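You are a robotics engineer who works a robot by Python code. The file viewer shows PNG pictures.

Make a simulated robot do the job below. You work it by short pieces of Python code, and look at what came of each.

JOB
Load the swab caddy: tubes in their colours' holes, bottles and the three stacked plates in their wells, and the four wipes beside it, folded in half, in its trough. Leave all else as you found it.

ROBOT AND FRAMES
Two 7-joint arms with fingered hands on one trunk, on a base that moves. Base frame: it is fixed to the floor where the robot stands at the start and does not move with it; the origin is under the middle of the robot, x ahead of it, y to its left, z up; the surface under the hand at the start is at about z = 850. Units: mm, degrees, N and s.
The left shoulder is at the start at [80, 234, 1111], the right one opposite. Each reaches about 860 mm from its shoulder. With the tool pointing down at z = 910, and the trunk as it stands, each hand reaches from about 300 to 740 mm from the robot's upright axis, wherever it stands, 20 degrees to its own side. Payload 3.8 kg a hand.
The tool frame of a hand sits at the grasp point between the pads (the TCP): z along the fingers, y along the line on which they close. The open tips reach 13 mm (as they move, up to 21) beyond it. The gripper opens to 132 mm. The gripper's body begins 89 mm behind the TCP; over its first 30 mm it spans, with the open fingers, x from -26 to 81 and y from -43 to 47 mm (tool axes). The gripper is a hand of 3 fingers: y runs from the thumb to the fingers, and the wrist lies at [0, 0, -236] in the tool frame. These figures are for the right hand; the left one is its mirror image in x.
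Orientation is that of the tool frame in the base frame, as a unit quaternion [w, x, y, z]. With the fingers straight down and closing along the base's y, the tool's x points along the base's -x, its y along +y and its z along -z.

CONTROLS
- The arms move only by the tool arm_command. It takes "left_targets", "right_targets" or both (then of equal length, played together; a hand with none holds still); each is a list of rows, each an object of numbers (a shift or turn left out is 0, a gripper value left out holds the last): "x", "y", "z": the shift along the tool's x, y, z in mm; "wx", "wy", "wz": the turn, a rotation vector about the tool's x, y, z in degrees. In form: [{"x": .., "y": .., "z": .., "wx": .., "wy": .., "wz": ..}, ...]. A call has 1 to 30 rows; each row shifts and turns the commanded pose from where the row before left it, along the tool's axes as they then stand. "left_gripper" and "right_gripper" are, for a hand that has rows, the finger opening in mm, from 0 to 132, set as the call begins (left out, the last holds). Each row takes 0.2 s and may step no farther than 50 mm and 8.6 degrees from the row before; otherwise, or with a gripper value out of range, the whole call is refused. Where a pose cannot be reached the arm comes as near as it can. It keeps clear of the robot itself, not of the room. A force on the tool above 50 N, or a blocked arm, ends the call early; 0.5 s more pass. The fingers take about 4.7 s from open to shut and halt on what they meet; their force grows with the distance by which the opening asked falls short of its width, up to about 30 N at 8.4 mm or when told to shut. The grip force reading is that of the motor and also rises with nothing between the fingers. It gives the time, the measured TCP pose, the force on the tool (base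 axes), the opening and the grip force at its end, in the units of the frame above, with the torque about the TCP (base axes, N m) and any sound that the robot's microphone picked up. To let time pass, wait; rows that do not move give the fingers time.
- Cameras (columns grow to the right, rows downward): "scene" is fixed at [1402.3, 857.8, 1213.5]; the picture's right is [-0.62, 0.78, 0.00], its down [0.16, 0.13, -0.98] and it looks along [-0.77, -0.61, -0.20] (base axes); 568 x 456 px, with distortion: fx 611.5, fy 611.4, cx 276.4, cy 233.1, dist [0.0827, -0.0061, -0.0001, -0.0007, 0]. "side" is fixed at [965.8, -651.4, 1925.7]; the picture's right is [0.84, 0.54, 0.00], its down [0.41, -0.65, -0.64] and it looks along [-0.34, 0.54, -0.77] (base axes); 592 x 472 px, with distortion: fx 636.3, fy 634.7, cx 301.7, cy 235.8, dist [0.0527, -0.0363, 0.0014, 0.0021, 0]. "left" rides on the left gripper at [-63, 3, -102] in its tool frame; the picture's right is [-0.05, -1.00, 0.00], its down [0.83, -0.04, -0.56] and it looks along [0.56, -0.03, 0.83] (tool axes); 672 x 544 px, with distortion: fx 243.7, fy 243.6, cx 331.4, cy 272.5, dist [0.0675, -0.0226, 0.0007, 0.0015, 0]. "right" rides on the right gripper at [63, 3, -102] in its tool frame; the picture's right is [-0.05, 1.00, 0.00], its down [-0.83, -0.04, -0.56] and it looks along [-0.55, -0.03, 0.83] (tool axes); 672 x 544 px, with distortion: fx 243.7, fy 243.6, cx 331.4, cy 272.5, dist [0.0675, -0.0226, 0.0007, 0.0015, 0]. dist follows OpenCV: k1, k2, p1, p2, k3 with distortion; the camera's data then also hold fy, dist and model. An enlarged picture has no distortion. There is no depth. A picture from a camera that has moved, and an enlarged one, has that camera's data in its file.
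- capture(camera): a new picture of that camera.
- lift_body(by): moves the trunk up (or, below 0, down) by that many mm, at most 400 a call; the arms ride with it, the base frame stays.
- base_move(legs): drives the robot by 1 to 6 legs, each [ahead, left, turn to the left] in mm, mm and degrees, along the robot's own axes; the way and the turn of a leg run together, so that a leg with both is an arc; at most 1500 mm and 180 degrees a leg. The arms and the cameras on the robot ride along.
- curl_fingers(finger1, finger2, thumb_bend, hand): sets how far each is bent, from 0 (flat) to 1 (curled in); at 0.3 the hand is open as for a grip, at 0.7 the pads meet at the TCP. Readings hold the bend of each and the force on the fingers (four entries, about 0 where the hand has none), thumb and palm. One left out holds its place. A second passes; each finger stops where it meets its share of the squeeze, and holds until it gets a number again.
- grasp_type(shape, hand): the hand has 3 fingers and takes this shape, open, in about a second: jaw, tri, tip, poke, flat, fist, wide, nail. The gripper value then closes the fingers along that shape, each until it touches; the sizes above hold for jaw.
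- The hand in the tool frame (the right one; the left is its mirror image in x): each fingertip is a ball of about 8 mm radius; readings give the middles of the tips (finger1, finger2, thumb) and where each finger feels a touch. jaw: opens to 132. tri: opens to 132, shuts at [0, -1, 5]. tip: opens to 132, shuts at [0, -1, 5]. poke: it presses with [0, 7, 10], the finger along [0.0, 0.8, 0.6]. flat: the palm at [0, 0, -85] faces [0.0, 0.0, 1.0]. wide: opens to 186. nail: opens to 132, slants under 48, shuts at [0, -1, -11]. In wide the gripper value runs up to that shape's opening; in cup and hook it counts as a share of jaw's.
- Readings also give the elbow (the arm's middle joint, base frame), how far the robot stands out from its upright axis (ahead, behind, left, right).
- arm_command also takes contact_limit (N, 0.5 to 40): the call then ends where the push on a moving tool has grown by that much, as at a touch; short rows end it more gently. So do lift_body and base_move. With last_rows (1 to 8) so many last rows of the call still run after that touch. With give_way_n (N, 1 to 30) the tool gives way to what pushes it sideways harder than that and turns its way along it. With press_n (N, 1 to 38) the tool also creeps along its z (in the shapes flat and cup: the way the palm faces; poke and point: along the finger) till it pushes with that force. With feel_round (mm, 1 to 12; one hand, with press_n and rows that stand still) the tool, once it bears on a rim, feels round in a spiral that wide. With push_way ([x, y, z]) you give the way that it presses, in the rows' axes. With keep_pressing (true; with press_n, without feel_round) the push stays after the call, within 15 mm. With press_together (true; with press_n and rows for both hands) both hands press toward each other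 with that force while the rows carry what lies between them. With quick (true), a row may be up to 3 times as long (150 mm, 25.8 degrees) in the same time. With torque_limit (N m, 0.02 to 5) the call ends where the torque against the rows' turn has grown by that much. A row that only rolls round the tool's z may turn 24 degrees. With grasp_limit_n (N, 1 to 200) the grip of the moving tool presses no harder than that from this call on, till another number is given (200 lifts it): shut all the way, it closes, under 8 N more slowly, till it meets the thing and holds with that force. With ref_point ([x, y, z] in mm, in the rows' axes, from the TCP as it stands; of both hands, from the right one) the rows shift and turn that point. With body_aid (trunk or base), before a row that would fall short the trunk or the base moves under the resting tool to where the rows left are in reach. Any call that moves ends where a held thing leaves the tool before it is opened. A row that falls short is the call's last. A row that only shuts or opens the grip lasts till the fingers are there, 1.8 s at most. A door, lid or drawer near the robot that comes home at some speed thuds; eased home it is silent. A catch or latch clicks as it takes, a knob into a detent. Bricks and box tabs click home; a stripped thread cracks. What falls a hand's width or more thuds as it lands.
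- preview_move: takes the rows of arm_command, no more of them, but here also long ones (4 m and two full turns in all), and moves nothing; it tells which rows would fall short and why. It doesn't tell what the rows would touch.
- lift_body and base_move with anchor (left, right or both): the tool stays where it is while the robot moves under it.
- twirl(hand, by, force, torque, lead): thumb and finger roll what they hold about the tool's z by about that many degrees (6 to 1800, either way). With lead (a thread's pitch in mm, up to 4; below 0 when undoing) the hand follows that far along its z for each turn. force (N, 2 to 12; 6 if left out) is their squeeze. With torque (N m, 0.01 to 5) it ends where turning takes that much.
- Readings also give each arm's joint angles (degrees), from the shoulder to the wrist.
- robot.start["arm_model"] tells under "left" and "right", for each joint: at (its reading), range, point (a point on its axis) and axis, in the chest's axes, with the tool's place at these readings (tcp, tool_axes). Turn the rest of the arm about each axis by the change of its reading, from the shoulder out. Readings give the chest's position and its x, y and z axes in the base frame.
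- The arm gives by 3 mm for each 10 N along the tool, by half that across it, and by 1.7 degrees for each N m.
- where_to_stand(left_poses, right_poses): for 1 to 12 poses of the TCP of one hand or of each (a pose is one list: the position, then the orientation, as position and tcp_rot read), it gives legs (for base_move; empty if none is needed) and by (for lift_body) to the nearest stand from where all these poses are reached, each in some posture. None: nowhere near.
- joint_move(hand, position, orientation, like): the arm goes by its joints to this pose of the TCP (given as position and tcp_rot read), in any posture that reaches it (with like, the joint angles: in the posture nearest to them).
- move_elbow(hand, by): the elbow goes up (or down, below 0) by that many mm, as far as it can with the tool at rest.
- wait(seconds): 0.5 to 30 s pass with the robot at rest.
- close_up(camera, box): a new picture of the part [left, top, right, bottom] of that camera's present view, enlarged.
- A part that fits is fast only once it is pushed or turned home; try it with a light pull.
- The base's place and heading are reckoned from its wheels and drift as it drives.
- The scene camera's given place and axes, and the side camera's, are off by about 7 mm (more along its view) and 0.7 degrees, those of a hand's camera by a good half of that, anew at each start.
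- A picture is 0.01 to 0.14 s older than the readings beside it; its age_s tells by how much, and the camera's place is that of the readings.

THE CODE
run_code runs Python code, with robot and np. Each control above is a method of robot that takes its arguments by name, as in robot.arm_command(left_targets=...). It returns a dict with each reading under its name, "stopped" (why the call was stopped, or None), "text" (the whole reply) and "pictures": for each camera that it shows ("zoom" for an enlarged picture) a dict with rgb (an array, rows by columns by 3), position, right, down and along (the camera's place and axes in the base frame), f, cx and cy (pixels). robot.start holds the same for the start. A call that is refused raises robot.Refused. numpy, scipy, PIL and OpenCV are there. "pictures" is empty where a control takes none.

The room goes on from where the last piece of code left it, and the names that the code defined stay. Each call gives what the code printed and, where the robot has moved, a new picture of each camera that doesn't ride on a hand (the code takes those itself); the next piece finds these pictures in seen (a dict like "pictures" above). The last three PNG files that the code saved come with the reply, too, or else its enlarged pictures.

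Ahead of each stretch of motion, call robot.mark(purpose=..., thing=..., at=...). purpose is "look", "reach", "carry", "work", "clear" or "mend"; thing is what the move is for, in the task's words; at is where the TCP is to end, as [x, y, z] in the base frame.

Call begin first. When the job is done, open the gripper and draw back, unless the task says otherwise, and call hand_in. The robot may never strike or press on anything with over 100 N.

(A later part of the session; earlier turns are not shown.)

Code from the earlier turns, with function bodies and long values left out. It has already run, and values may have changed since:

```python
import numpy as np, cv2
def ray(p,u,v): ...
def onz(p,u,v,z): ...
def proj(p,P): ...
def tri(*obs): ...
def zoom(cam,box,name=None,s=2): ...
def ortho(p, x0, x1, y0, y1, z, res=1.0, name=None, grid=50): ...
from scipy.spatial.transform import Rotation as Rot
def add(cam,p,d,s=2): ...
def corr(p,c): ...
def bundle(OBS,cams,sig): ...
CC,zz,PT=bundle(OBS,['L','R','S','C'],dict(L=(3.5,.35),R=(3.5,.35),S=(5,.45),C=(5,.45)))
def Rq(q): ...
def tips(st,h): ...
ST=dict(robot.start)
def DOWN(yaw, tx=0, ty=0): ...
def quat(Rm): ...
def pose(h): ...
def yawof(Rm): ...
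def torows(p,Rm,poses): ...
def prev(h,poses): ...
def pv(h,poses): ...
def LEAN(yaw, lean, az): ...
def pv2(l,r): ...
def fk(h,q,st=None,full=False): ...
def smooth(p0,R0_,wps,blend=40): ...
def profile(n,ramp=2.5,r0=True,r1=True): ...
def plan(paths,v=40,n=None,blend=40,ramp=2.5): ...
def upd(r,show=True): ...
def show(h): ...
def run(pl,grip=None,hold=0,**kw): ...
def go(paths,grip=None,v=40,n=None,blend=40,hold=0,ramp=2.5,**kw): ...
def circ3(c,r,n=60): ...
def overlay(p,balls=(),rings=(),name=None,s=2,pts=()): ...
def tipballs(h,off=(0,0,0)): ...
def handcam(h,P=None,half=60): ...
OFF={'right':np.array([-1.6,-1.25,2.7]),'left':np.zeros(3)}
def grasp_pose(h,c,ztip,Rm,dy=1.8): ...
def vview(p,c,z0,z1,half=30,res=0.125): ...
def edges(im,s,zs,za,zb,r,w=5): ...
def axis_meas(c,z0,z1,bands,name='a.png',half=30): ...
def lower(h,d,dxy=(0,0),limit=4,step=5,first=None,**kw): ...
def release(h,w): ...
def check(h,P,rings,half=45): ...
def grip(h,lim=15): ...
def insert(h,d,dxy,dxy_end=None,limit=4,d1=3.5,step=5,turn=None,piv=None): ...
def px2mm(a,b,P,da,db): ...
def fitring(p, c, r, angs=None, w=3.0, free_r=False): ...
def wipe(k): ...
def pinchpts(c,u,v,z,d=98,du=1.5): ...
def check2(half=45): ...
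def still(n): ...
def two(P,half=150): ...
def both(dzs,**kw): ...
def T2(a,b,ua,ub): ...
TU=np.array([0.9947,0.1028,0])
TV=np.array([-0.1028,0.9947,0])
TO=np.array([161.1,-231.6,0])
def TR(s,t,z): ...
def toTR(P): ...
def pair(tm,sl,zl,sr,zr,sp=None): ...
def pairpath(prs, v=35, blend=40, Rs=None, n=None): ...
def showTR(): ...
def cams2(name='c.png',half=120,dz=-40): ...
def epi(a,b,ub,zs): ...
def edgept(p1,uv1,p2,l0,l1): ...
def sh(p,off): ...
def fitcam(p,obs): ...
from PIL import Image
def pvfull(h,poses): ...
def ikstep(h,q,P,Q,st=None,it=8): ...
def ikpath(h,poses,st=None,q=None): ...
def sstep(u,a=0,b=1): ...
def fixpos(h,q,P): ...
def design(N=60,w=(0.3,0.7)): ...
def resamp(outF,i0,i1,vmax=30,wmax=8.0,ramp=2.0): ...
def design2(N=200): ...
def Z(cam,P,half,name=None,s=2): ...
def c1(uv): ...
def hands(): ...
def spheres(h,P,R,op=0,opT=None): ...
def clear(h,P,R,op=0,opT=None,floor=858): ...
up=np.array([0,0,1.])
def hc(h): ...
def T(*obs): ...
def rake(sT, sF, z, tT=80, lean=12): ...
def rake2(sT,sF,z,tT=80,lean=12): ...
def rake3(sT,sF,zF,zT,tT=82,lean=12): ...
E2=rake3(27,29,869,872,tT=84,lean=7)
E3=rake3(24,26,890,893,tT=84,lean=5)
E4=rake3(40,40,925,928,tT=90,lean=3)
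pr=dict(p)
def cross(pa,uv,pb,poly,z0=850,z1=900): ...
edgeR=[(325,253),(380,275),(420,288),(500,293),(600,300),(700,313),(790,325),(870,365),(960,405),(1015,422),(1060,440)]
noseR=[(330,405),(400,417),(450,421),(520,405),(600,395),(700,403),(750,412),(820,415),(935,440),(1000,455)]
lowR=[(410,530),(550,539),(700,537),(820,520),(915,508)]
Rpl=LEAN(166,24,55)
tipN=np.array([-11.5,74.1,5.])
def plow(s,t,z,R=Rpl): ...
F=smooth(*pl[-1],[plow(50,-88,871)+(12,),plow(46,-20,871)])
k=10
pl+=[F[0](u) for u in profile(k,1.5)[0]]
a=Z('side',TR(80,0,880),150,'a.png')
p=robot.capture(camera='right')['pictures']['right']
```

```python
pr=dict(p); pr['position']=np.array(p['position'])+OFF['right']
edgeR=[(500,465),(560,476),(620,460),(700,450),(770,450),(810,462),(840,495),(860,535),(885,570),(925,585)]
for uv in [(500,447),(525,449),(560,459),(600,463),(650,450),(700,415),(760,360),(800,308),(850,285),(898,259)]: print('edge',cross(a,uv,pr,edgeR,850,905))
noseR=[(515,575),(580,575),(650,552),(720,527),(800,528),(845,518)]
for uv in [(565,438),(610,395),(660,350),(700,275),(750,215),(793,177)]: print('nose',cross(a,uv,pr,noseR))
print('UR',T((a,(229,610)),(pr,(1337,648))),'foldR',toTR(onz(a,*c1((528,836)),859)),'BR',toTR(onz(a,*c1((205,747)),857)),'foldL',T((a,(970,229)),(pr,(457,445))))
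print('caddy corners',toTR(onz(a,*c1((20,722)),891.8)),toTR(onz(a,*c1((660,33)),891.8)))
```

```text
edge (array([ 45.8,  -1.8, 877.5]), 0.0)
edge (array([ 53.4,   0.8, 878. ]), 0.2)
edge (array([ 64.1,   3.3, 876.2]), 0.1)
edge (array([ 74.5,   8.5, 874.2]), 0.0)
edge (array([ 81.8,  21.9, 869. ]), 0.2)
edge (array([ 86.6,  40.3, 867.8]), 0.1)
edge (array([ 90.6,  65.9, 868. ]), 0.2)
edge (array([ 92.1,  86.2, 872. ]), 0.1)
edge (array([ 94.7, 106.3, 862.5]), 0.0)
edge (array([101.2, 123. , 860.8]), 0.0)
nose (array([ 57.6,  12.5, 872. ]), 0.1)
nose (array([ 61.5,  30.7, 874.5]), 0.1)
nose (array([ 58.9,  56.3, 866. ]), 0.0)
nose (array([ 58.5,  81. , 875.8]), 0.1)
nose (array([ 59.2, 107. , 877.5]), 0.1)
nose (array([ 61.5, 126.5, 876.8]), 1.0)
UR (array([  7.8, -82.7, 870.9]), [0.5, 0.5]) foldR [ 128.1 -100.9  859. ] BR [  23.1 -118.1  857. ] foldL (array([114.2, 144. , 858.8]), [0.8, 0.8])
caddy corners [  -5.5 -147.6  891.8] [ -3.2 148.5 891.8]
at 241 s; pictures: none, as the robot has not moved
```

```python
wp=[plow(53,12,872)+(12,),plow(54,70,872)+(15,),plow(44,116,874)+(6,),plow(36,120,900)]
pl=plan({'right':wp},v=11,ramp=1.5)['right']
cl=[min(v for k_,v in clear('right',p,R,110).items() if k_!='floor') for p,R in pl]; print(len(pl),pv('right',pl),cl)
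if min(cl)>2:
    robot.mark(purpose='mend',thing='blue wipe',at=list(pl[-1][0]))
    r=run({'right':pl})
    a=Z('side',TR(80,0,880),150,'a.png'); p=robot.capture(camera='right')['pictures']['right']; Image.fromarray(p['rgb']).resize((1344,1088),Image.BICUBIC).save('r.png')
```

```text
16 every row is in reach [19, 21, 23, 25, 23, 22, 25, 25, 25, 23, 21, 17, 6, 3, 5, 8]
t: 244.1 | stopped: None t 244.1
right pos [212.4 -45.4 931. ] yaw 167.9 zaxis [0.238, 0.331, -0.913] F [0.2, 0.7, 0.1] T [-0.11, 0.04, -0.01] w 131.1 gf 0.1 ff [0.1, 0.0, 0.0, 0.0, 0.1, 0.0] 
   tips [[12.1, 74.8, 4.7], [-12.6, 72.2, 4.6], [0.0, -74.9, 3.6]] q [127.5, 67.0, -94.6, 129.6, -92.8, 53.6, 17.3]
at 244 s; pictures: scene, side, a.png, r.png
```

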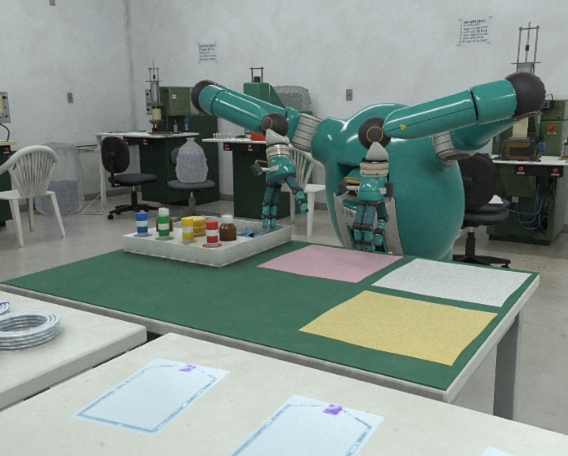

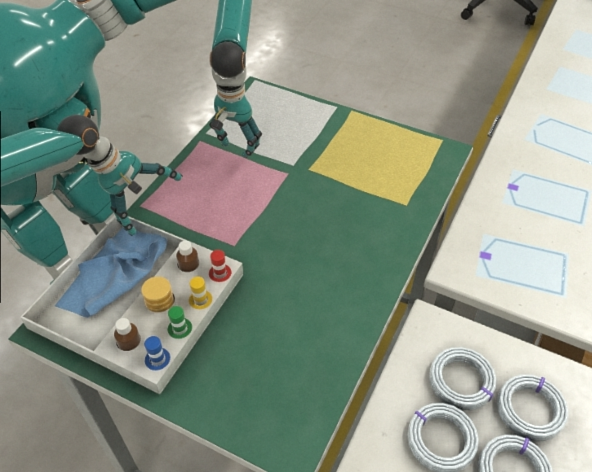

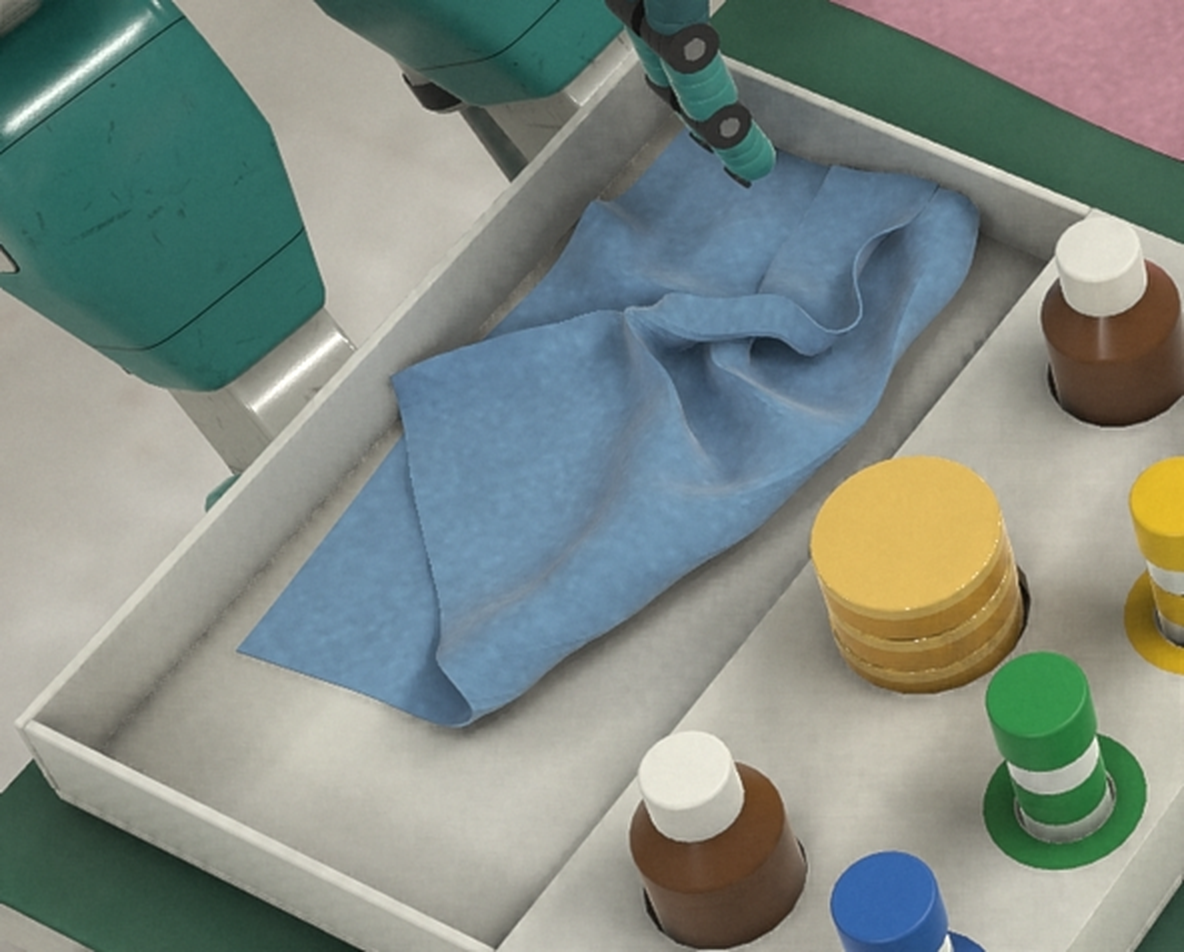

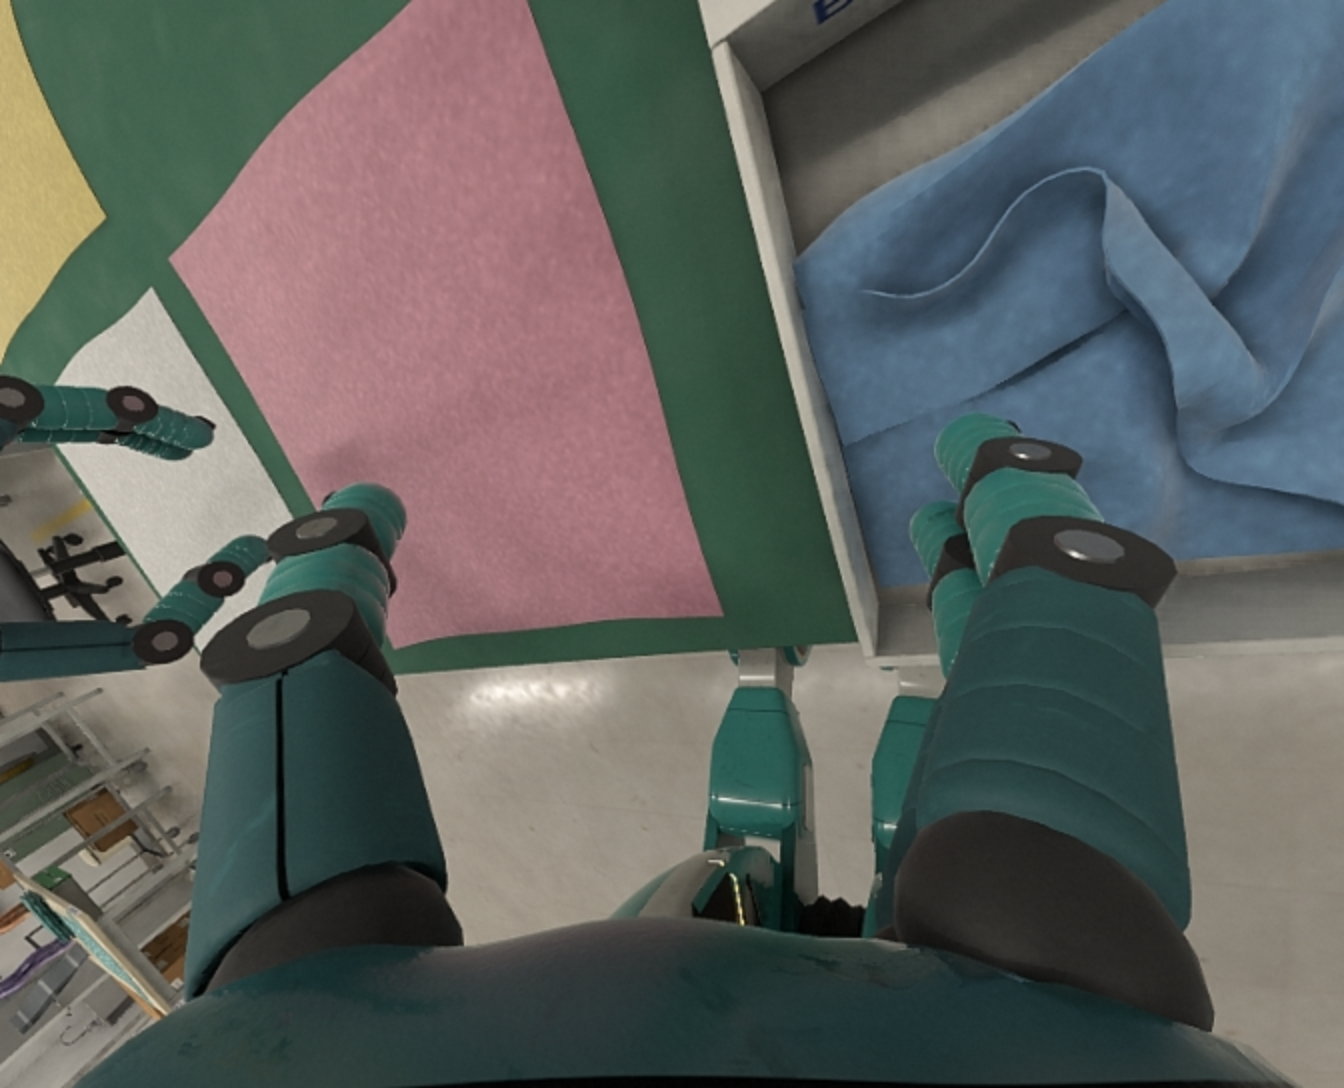

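```python
a2=Z('side',TR(70,70,875),75,'a.png'); b2=Z('scene',TR(60,60,885),80,'b.png')
z=robot.close_up(camera='right',box=[392,50,672,290])['pictures']['zoom']; Image.fromarray(z['rgb']).resize((z['rgb'].shape[1]*2,z['rgb'].shape[0]*2),Image.BICUBIC).save('r.png'); zr=z
```

```text
at 244 s; pictures: a.png, b.png, r.png
```

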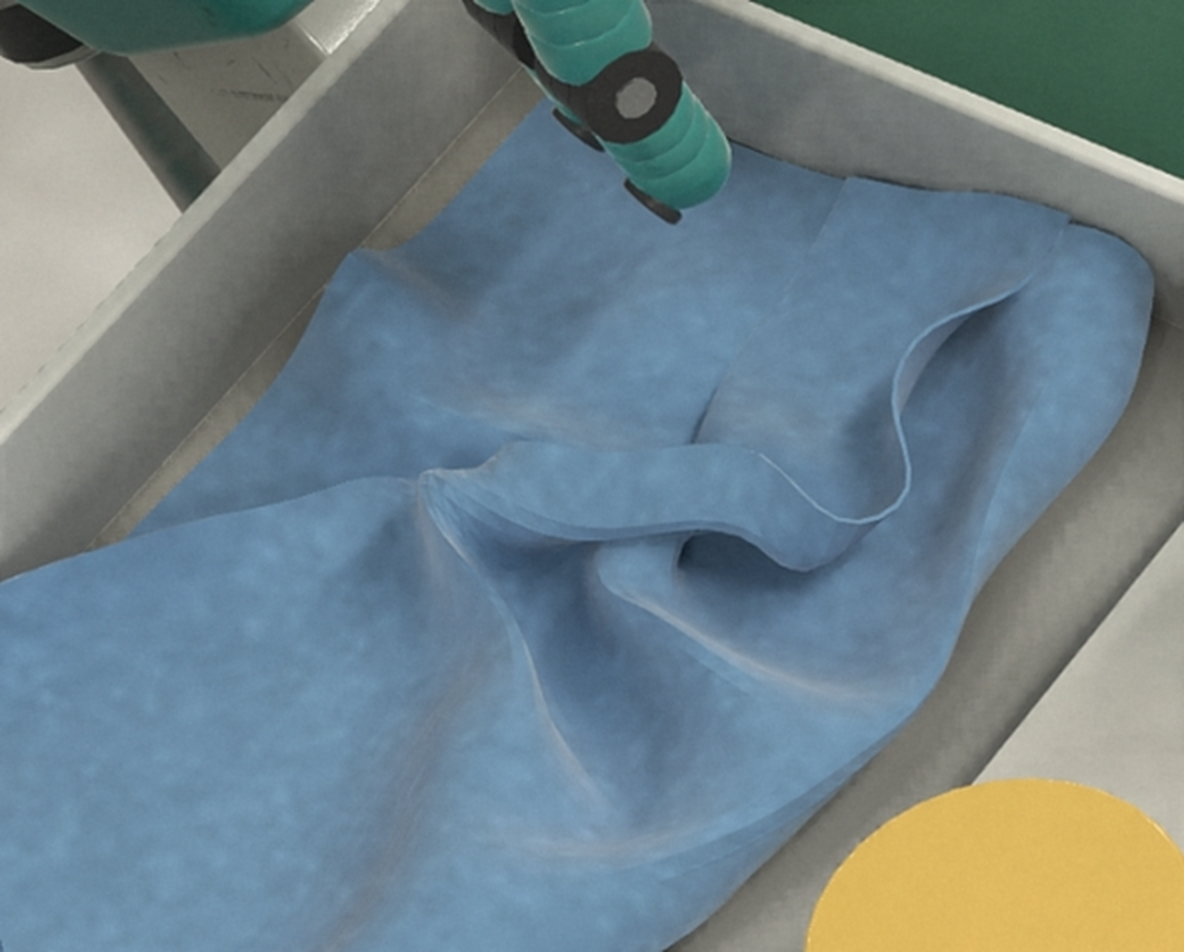

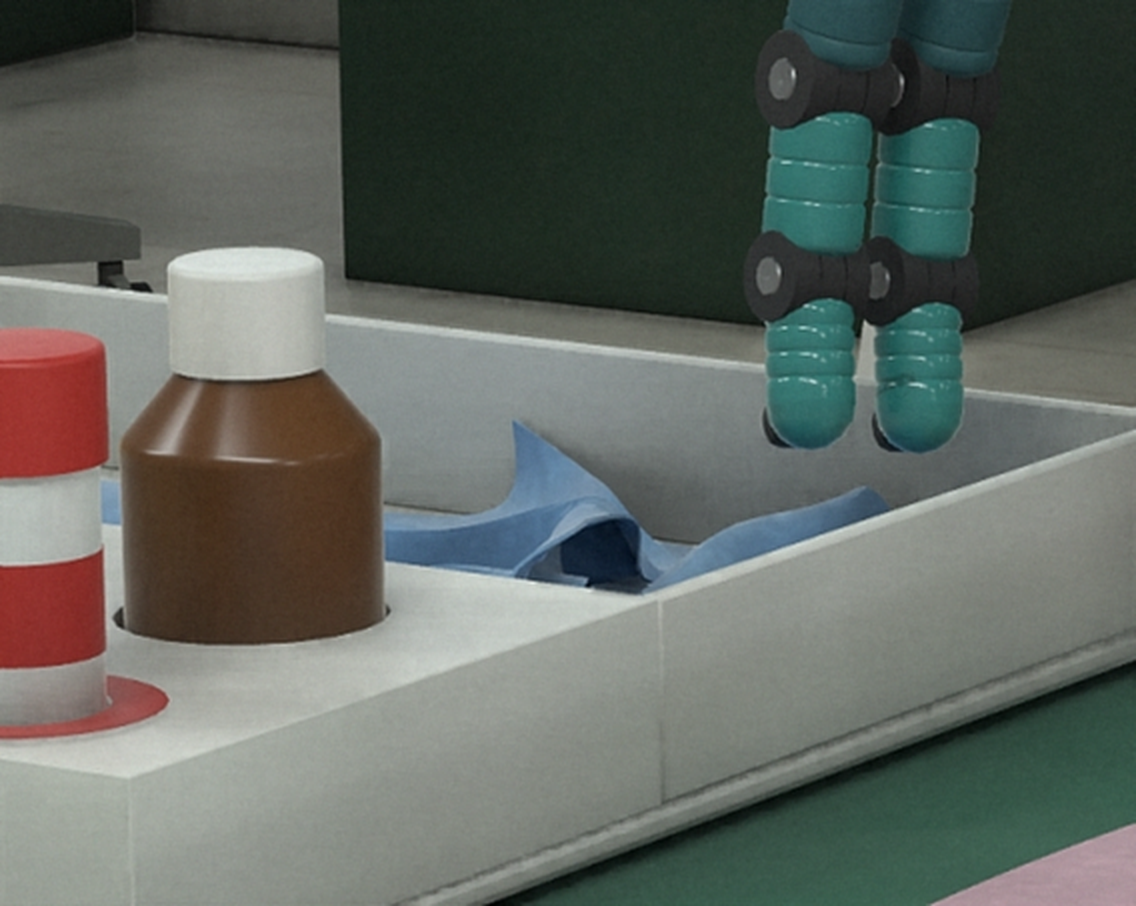

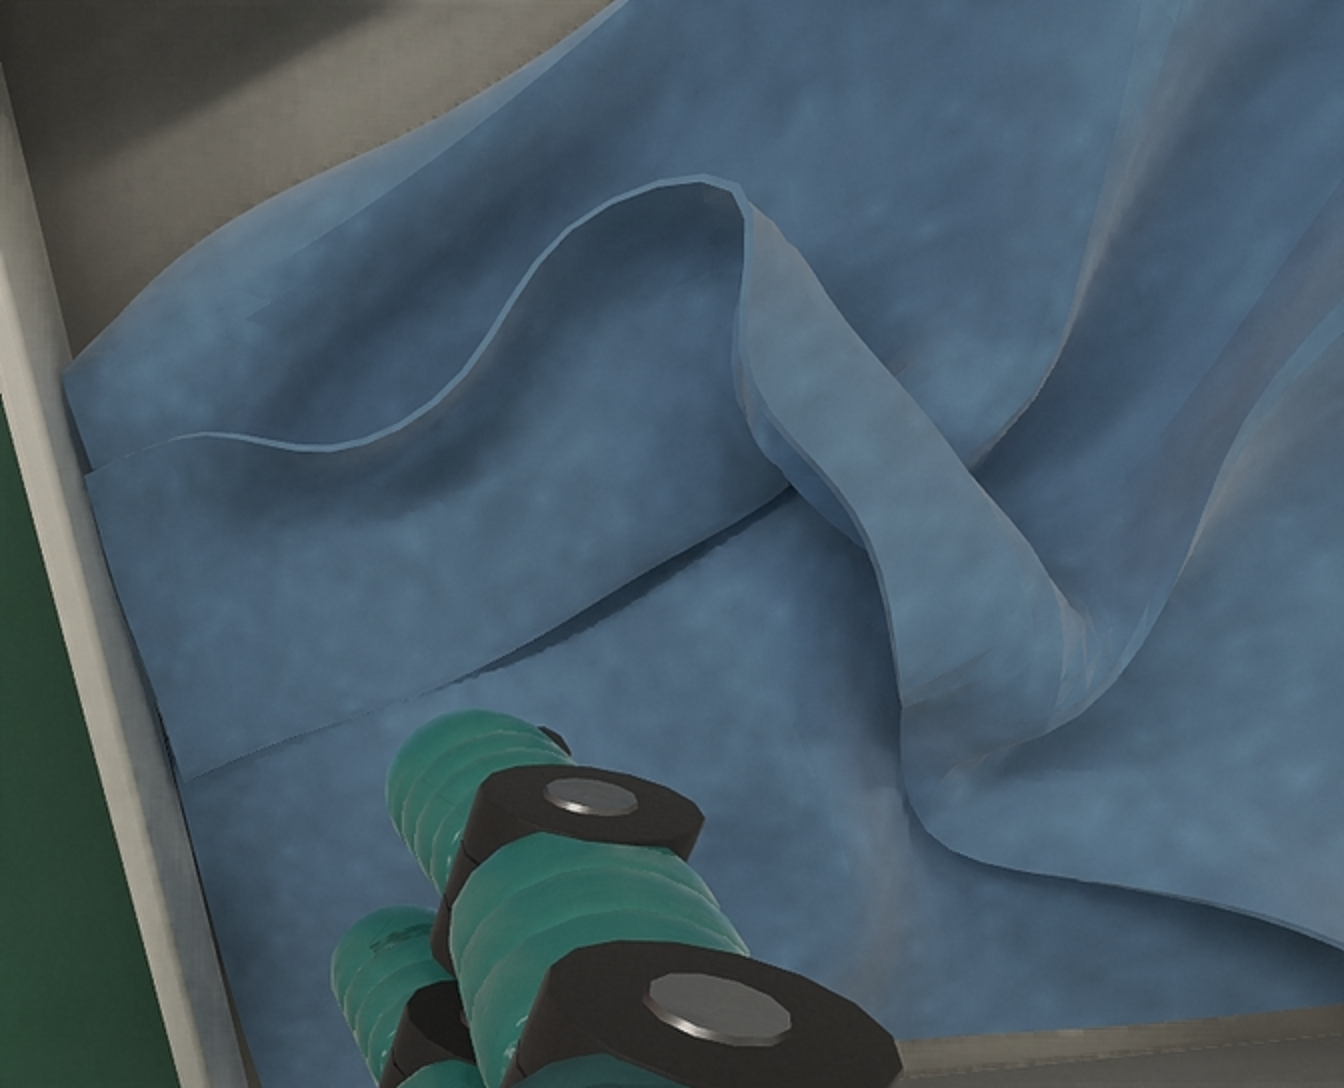

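```python
a=Z('side',TR(50,-50,870),70,'a.png')
pc=robot.close_up(camera='side',box=[0,190,260,400])['pictures']['zoom']; pc=corr(pc,CC['S'])
def topv(p,z,s0=-20,s1=180,t0=-160,t1=160,res=0.25,name='t.png',pts=()):
    ss=np.arange(s1,s0,-res); ts=np.arange(t1,t0,-res); S_,T_=np.meshgrid(ss,ts,indexing='ij')
    P=TO+S_.reshape(-1,1)*TU+T_.reshape(-1,1)*TV+np.array([0,0,z]); uv=proj(p,P).reshape(S_.shape+(2,)).astype(np.float32)
    im=np.ascontiguousarray(cv2.remap(p['rgb'],uv[...,0],uv[...,1],cv2.INTER_CUBIC)); ov=im.copy()
    for s in range(int(np.ceil(s0/20)*20),int(s1),20):
        r_=int((s1-s)/res); cv2.line(ov,(0,r_),(im.shape[1],r_),(255,0,255),1); 
        for m in(im,ov): cv2.putText(m,str(s),(2,r_-2),0,0.5,(255,255,0),1)
    for t in range(int(np.ceil(t0/20)*20),int(t1),20):
        c=int((t1-t)/res); cv2.line(ov,(c,0),(c,im.shape[0]),(255,0,255),1)
        for m in(im,ov): cv2.putText(m,str(t),(c+2,14),0,0.5,(255,255,0),1)
    im=cv2.addWeighted(im,0.75,ov,0.25,0)
    for s,t in pts: cv2.circle(im,(int((t1-t)/res),int((s1-s)/res)),int(8/res),(255,255,0),1)
    Image.fromarray(im).save(name)
topv(pc,857)
```

```text
at 244 s; pictures: a.png, t.png
```

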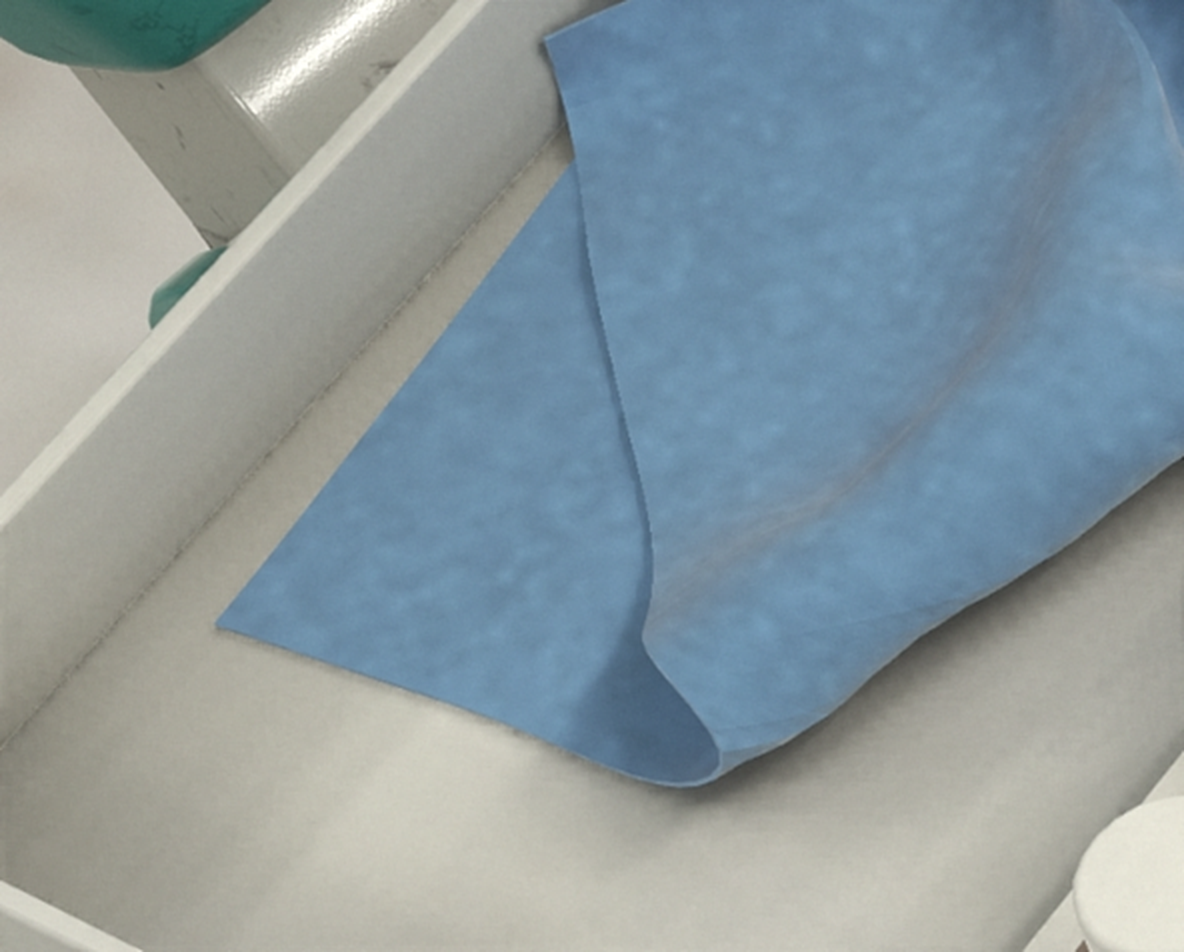

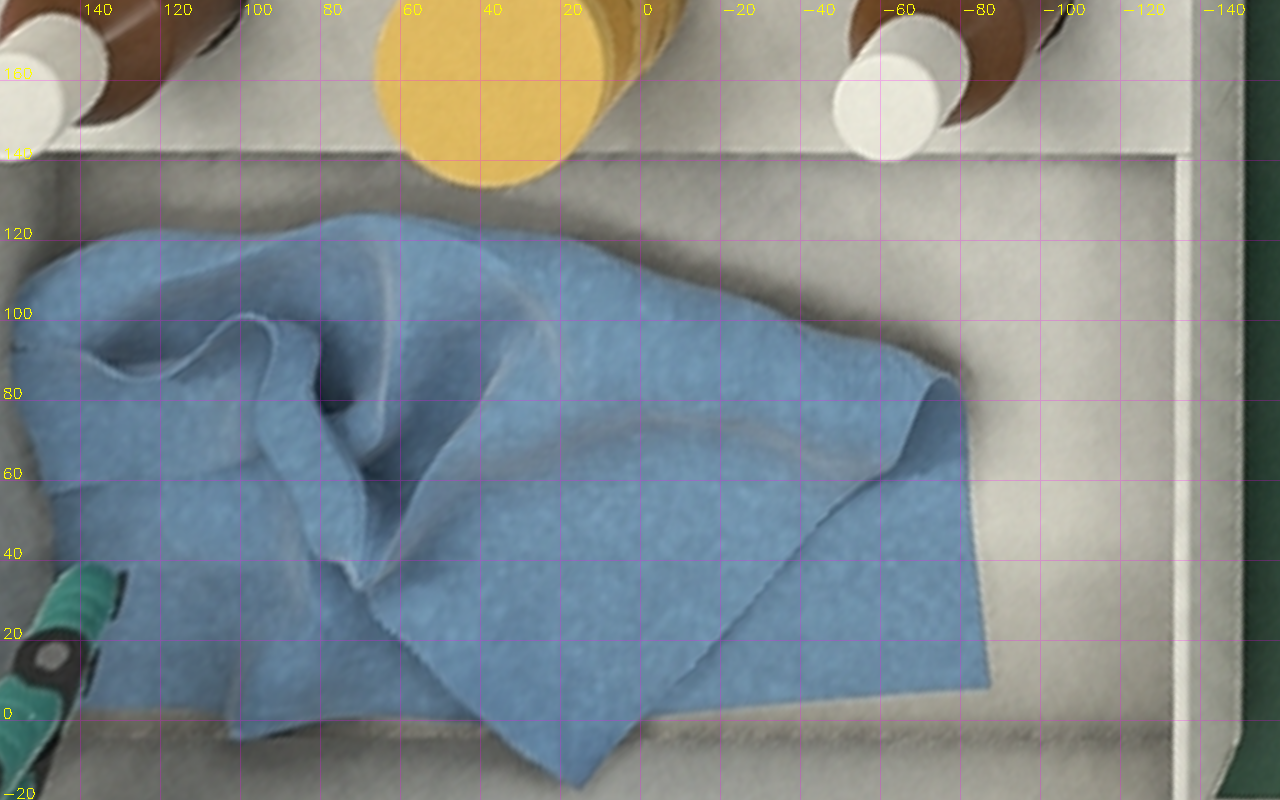

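```python
def TILT(psi,a):
    # straight down, thumb lowered by 'a' degrees
    return DOWN(psi)@Rot.from_euler('x',-a,degrees=True).as_matrix()
Rb=TILT(183,1.4); print([(Rb@np.array(v_))[2] for v_ in([0,24,5.5],[0,-24,4.3])])
Hb=TR(28,-62,884)-OFF['right']
pR,RR=pose('right')
pl=plan({'right':[(TR(55,90,948),LEAN(174,14,55),40),(Hb+[6,10,45],Rb,25),(Hb,Rb)]},n=18)['right']
cl=[min(v for k_,v in clear('right',p,R,max(110-5*i,36)).items() if k_!='floor') for i,(p,R) in enumerate(pl)]; print(pv('right',pl),cl)
if min(cl)>2:
    robot.mark(purpose='mend',thing='blue wipe',at=list(Hb))
    r=run({'right':pl},grip={'right':32},hold=1)
    print([toTR(t_+OFF['right']) for t_ in tips(ST,'right')])
    a=Z('side',TR(40,-60,875),75,'a.png'); p=robot.capture(camera='right')['pictures']['right']; Image.fromarray(p['rgb']).resize((1344,1088),Image.BICUBIC).save('r.png')
    pr=dict(p); pr['position']=np.array(p['position'])+OFF['right']
    topv(pr,857,-20,100,-140,20,res=0.15,pts=[toTR(t_+OFF['right'])[:2] for t_ in tips(ST,'right')])
```

```text
[np.float64(-4.911985918132831), np.float64(-4.885088681722762)]
every row is in reach [12, 23, 31, 35, 40, 41, 42, 42, 41, 39, 37, 35, 33, 30, 19, 9, 3, 1]
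at 244 s; pictures: scene, side
```

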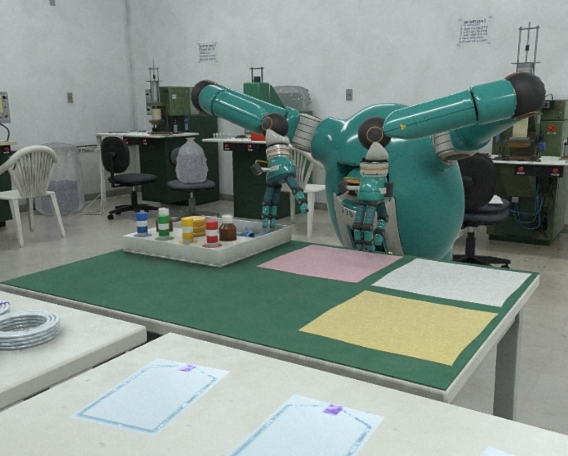

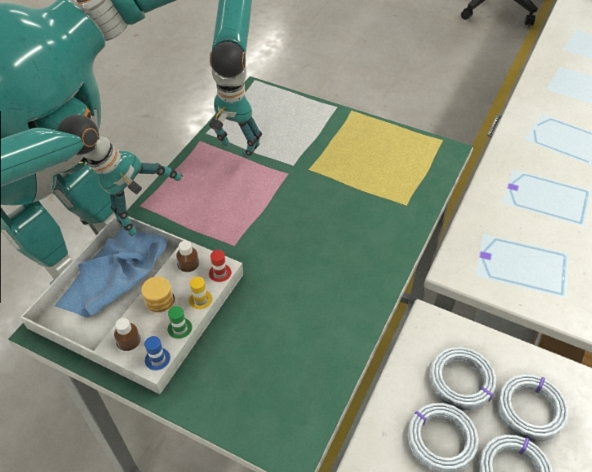

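```python
Hb=TR(30,-62,884)-OFF['right']
pl=plan({'right':[(TR(55,90,948),LEAN(174,14,55),40),(Hb+[6,10,45],Rb,25),(Hb,Rb)]},n=18)['right']
cl=[min(v for k_,v in clear('right',p,R,max(110-5*i,36)).items() if k_!='floor') for i,(p,R) in enumerate(pl)]; print(pv('right',pl),cl)
if min(cl)>=2:
    robot.mark(purpose='mend',thing='blue wipe',at=list(Hb))
    r=run({'right':pl},grip={'right':32},hold=1)
    print([toTR(t_+OFF['right']) for t_ in tips(ST,'right')])
    a=Z('side',TR(40,-60,875),75,'a.png'); p=robot.capture(camera='right')['pictures']['right']; Image.fromarray(p['rgb']).resize((1344,1088),Image.BICUBIC).save('r.png')
    pr=dict(p); pr['position']=np.array(p['position'])+OFF['right']
    topv(pr,857,-20,100,-140,20,res=0.15,pts=[toTR(t_+OFF['right'])[:2] for t_ in tips(ST,'right')])
    for t_ in tips(ST,'right'): print((proj(a,t_+OFF['right'])[0]+.5)*2-.5,(proj(p,t_)[0]+.5)*2-.5)
```

```text
every row is in reach [12, 23, 31, 35, 40, 41, 42, 42, 41, 39, 38, 36, 34, 31, 21, 11, 5, 3]
t: 248.2 | stopped: None t 248.2
right pos [ 199.7 -289.5  881.2] yaw -177.1 zaxis [-0.001, -0.022, -1.0] F [-0.3, -0.2, -0.2] T [0.04, -0.05, 0.0] w 31.1 gf 0.1 ff [0.0, 0.0, 0.0, 0.1, 0.1, 0.0] 
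   tips [[12.3, 23.6, 4.6], [-12.1, 23.9, 5.2], [0.2, -25.1, 3.9]] q [121.4, 90.4, -102.3, 123.9, -81.9, 73.3, -36.8]
[array([ 40.4, -86.1, 879.6]), array([ 16. , -85.1, 879.1]), array([ 30.9, -36.8, 879.2])]
[474.9 603.2] [763.2 466.6]
[348.6 538. ] [758.3 550.2]
[643.  332.9] [567.2 521.3]
at 248 s; pictures: scene, side, a.png, r.png, t.png
```

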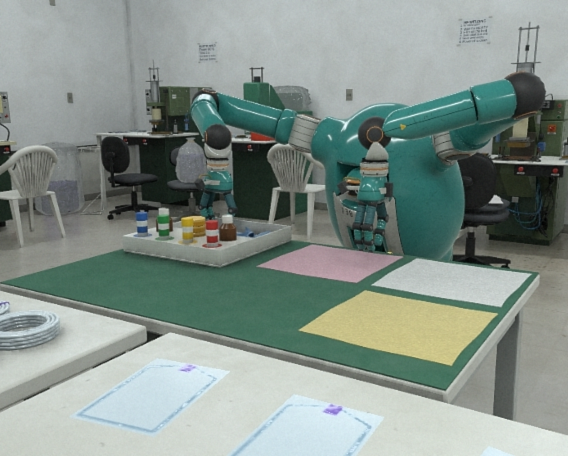

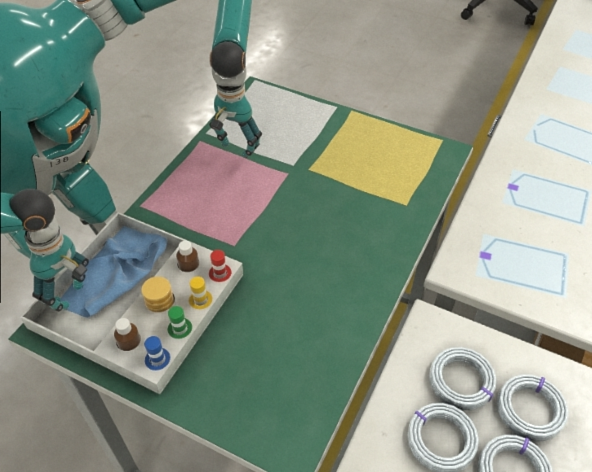

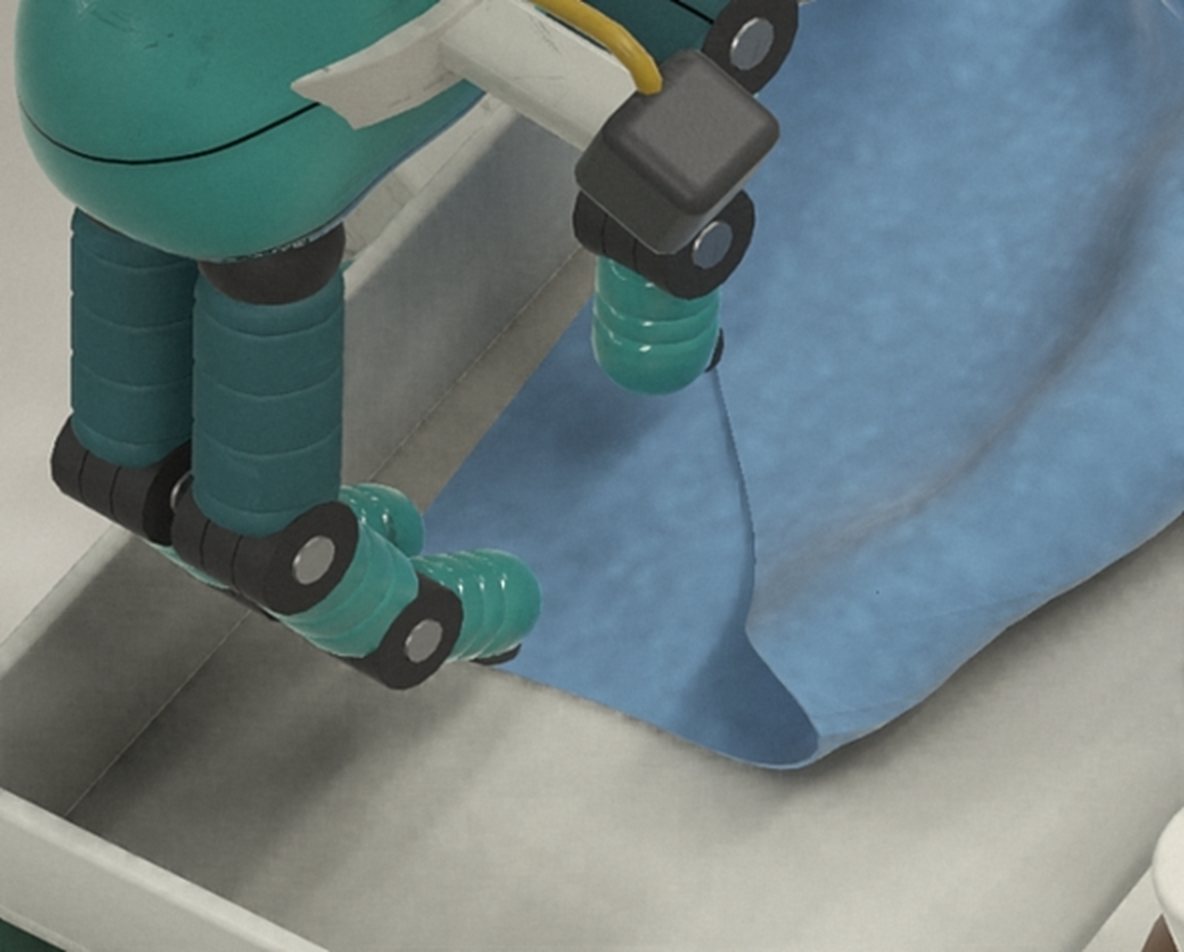

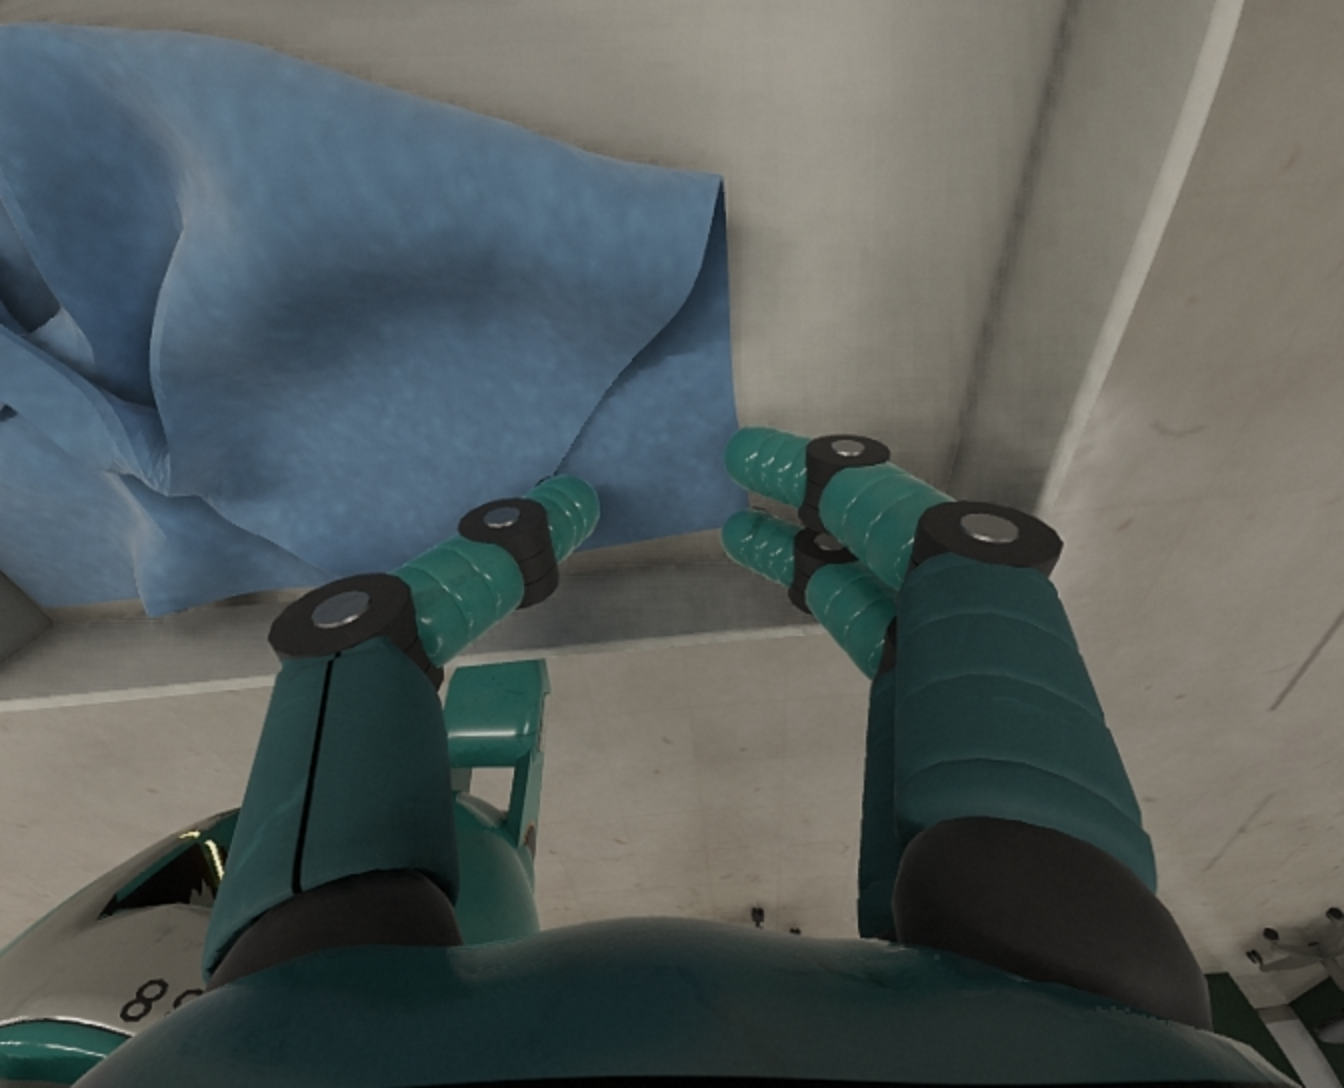

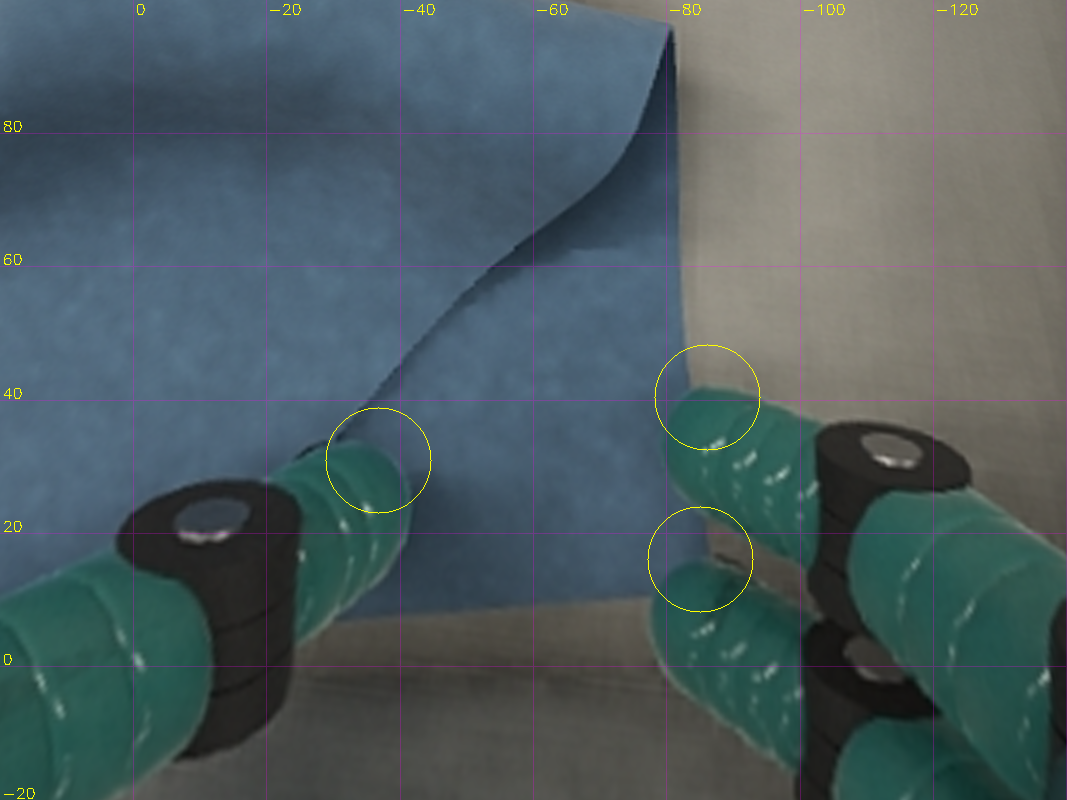

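```python
pR,RR=pose('right'); T0=np.array(ST['right_wrist_torque']); F0=np.array(ST['right_force'])
d=-TU*2.5+TV*1.5
robot.mark(purpose='mend',thing='blue wipe',at=list(pR+d-up*15))
r=run({'right':[(pR+d*0.7-up*6,Rb),(pR+d-up*11.5,Rb)]},hold=9,press_n=5)
def share(h,F0,T0):
    P,R=pose(h); F=np.array(ST.get(h+'_force'))-F0; Tq=np.array(ST[h+'_wrist_torque'])-T0; Ft=R.T@F; Tt=R.T@Tq*1000
    # where the push acts, in tool x,y (y<0: thumb side), contact 13 mm beyond the TCP
    print(h,'F tool',Ft,'acts at x,y',round((13*Ft[0]-Tt[1])/Ft[2],1),round((Tt[0]+13*Ft[1])/Ft[2],1),'tips y',[t_[1] for t_ in ST[h+'_fingertips']])
share('right',F0,T0); print(r['text'][-700:])
print([toTR(t_+OFF['right']) for t_ in tips(ST,'right')])
p=robot.close_up(camera='right',box=[220,160,460,354])['pictures']['zoom']; Image.fromarray(p['rgb']).resize((1344,1088),Image.BICUBIC).save('r.png')
```

```text
t: 250.6 | stopped: None t 250.6
right pos [ 197.2 -288.7  869.8] yaw -177.3 zaxis [0.0, -0.02, -1.0] F [-0.2, -1.1, 4.2] T [0.13, -0.03, 0.0] w 31.5 gf 0.1 ff [0.0, 0.1, 0.1, 0.0, 0.0, 0.0] 
   tips [[12.3, 23.6, 4.6], [-12.1, 23.9, 5.2], [0.2, -25.1, 3.9]] q [119.7, 90.1, -102.5, 124.4, -83.4, 71.7, -36.1]
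right F tool [ 0.1  1.  -4.4] acts at x,y -3.7 -23.7 tips y [23.6, 23.9, -25.1]
0.62, 6.48]
right_wrist_torque: [0.13, -0.03, 0.0]
right_gripper_width: 31.5
right_grasp_force: 0.1
right_shape: tip
right_bend: [0.6, 0.6, 0.6]
right_finger forces: [0.0, 0.1, 0.1, 0.0, 0.0, 0.0]
right_fingertips: [[12.3, 23.6, 4.6], [-12.1, 23.9, 5.2], [0.2, -25.1, 3.9]]
right_joint angles: [119.7, 90.1, -102.5, 124.4, -83.4, 71.7, -36.1]
right_elbow: [16.9, -503.2, 1199.9]
right joints allow a turn about the tool's z of: [200.0, -130.0]
trunk travel left (down, up): [-401.0, 80.0]
robot x, y, heading: [-221.2, -0.5, 0.4]
stands out: [530.0, 280.0, 530.0, 580.0]
chest position: [-188.3, -0.4, 1103.2]
chest axes: [[0.9168, 0.0046, -0.3994], [-0.0051, 1.0, -0.0001], [0.3994, 0.0021, 0.9168]]
[array([ 38. , -85. , 868.2]), array([ 13.6, -84. , 867.6]), array([ 28.6, -35.7, 867.9])]
at 251 s; pictures: scene, side, r.png
```

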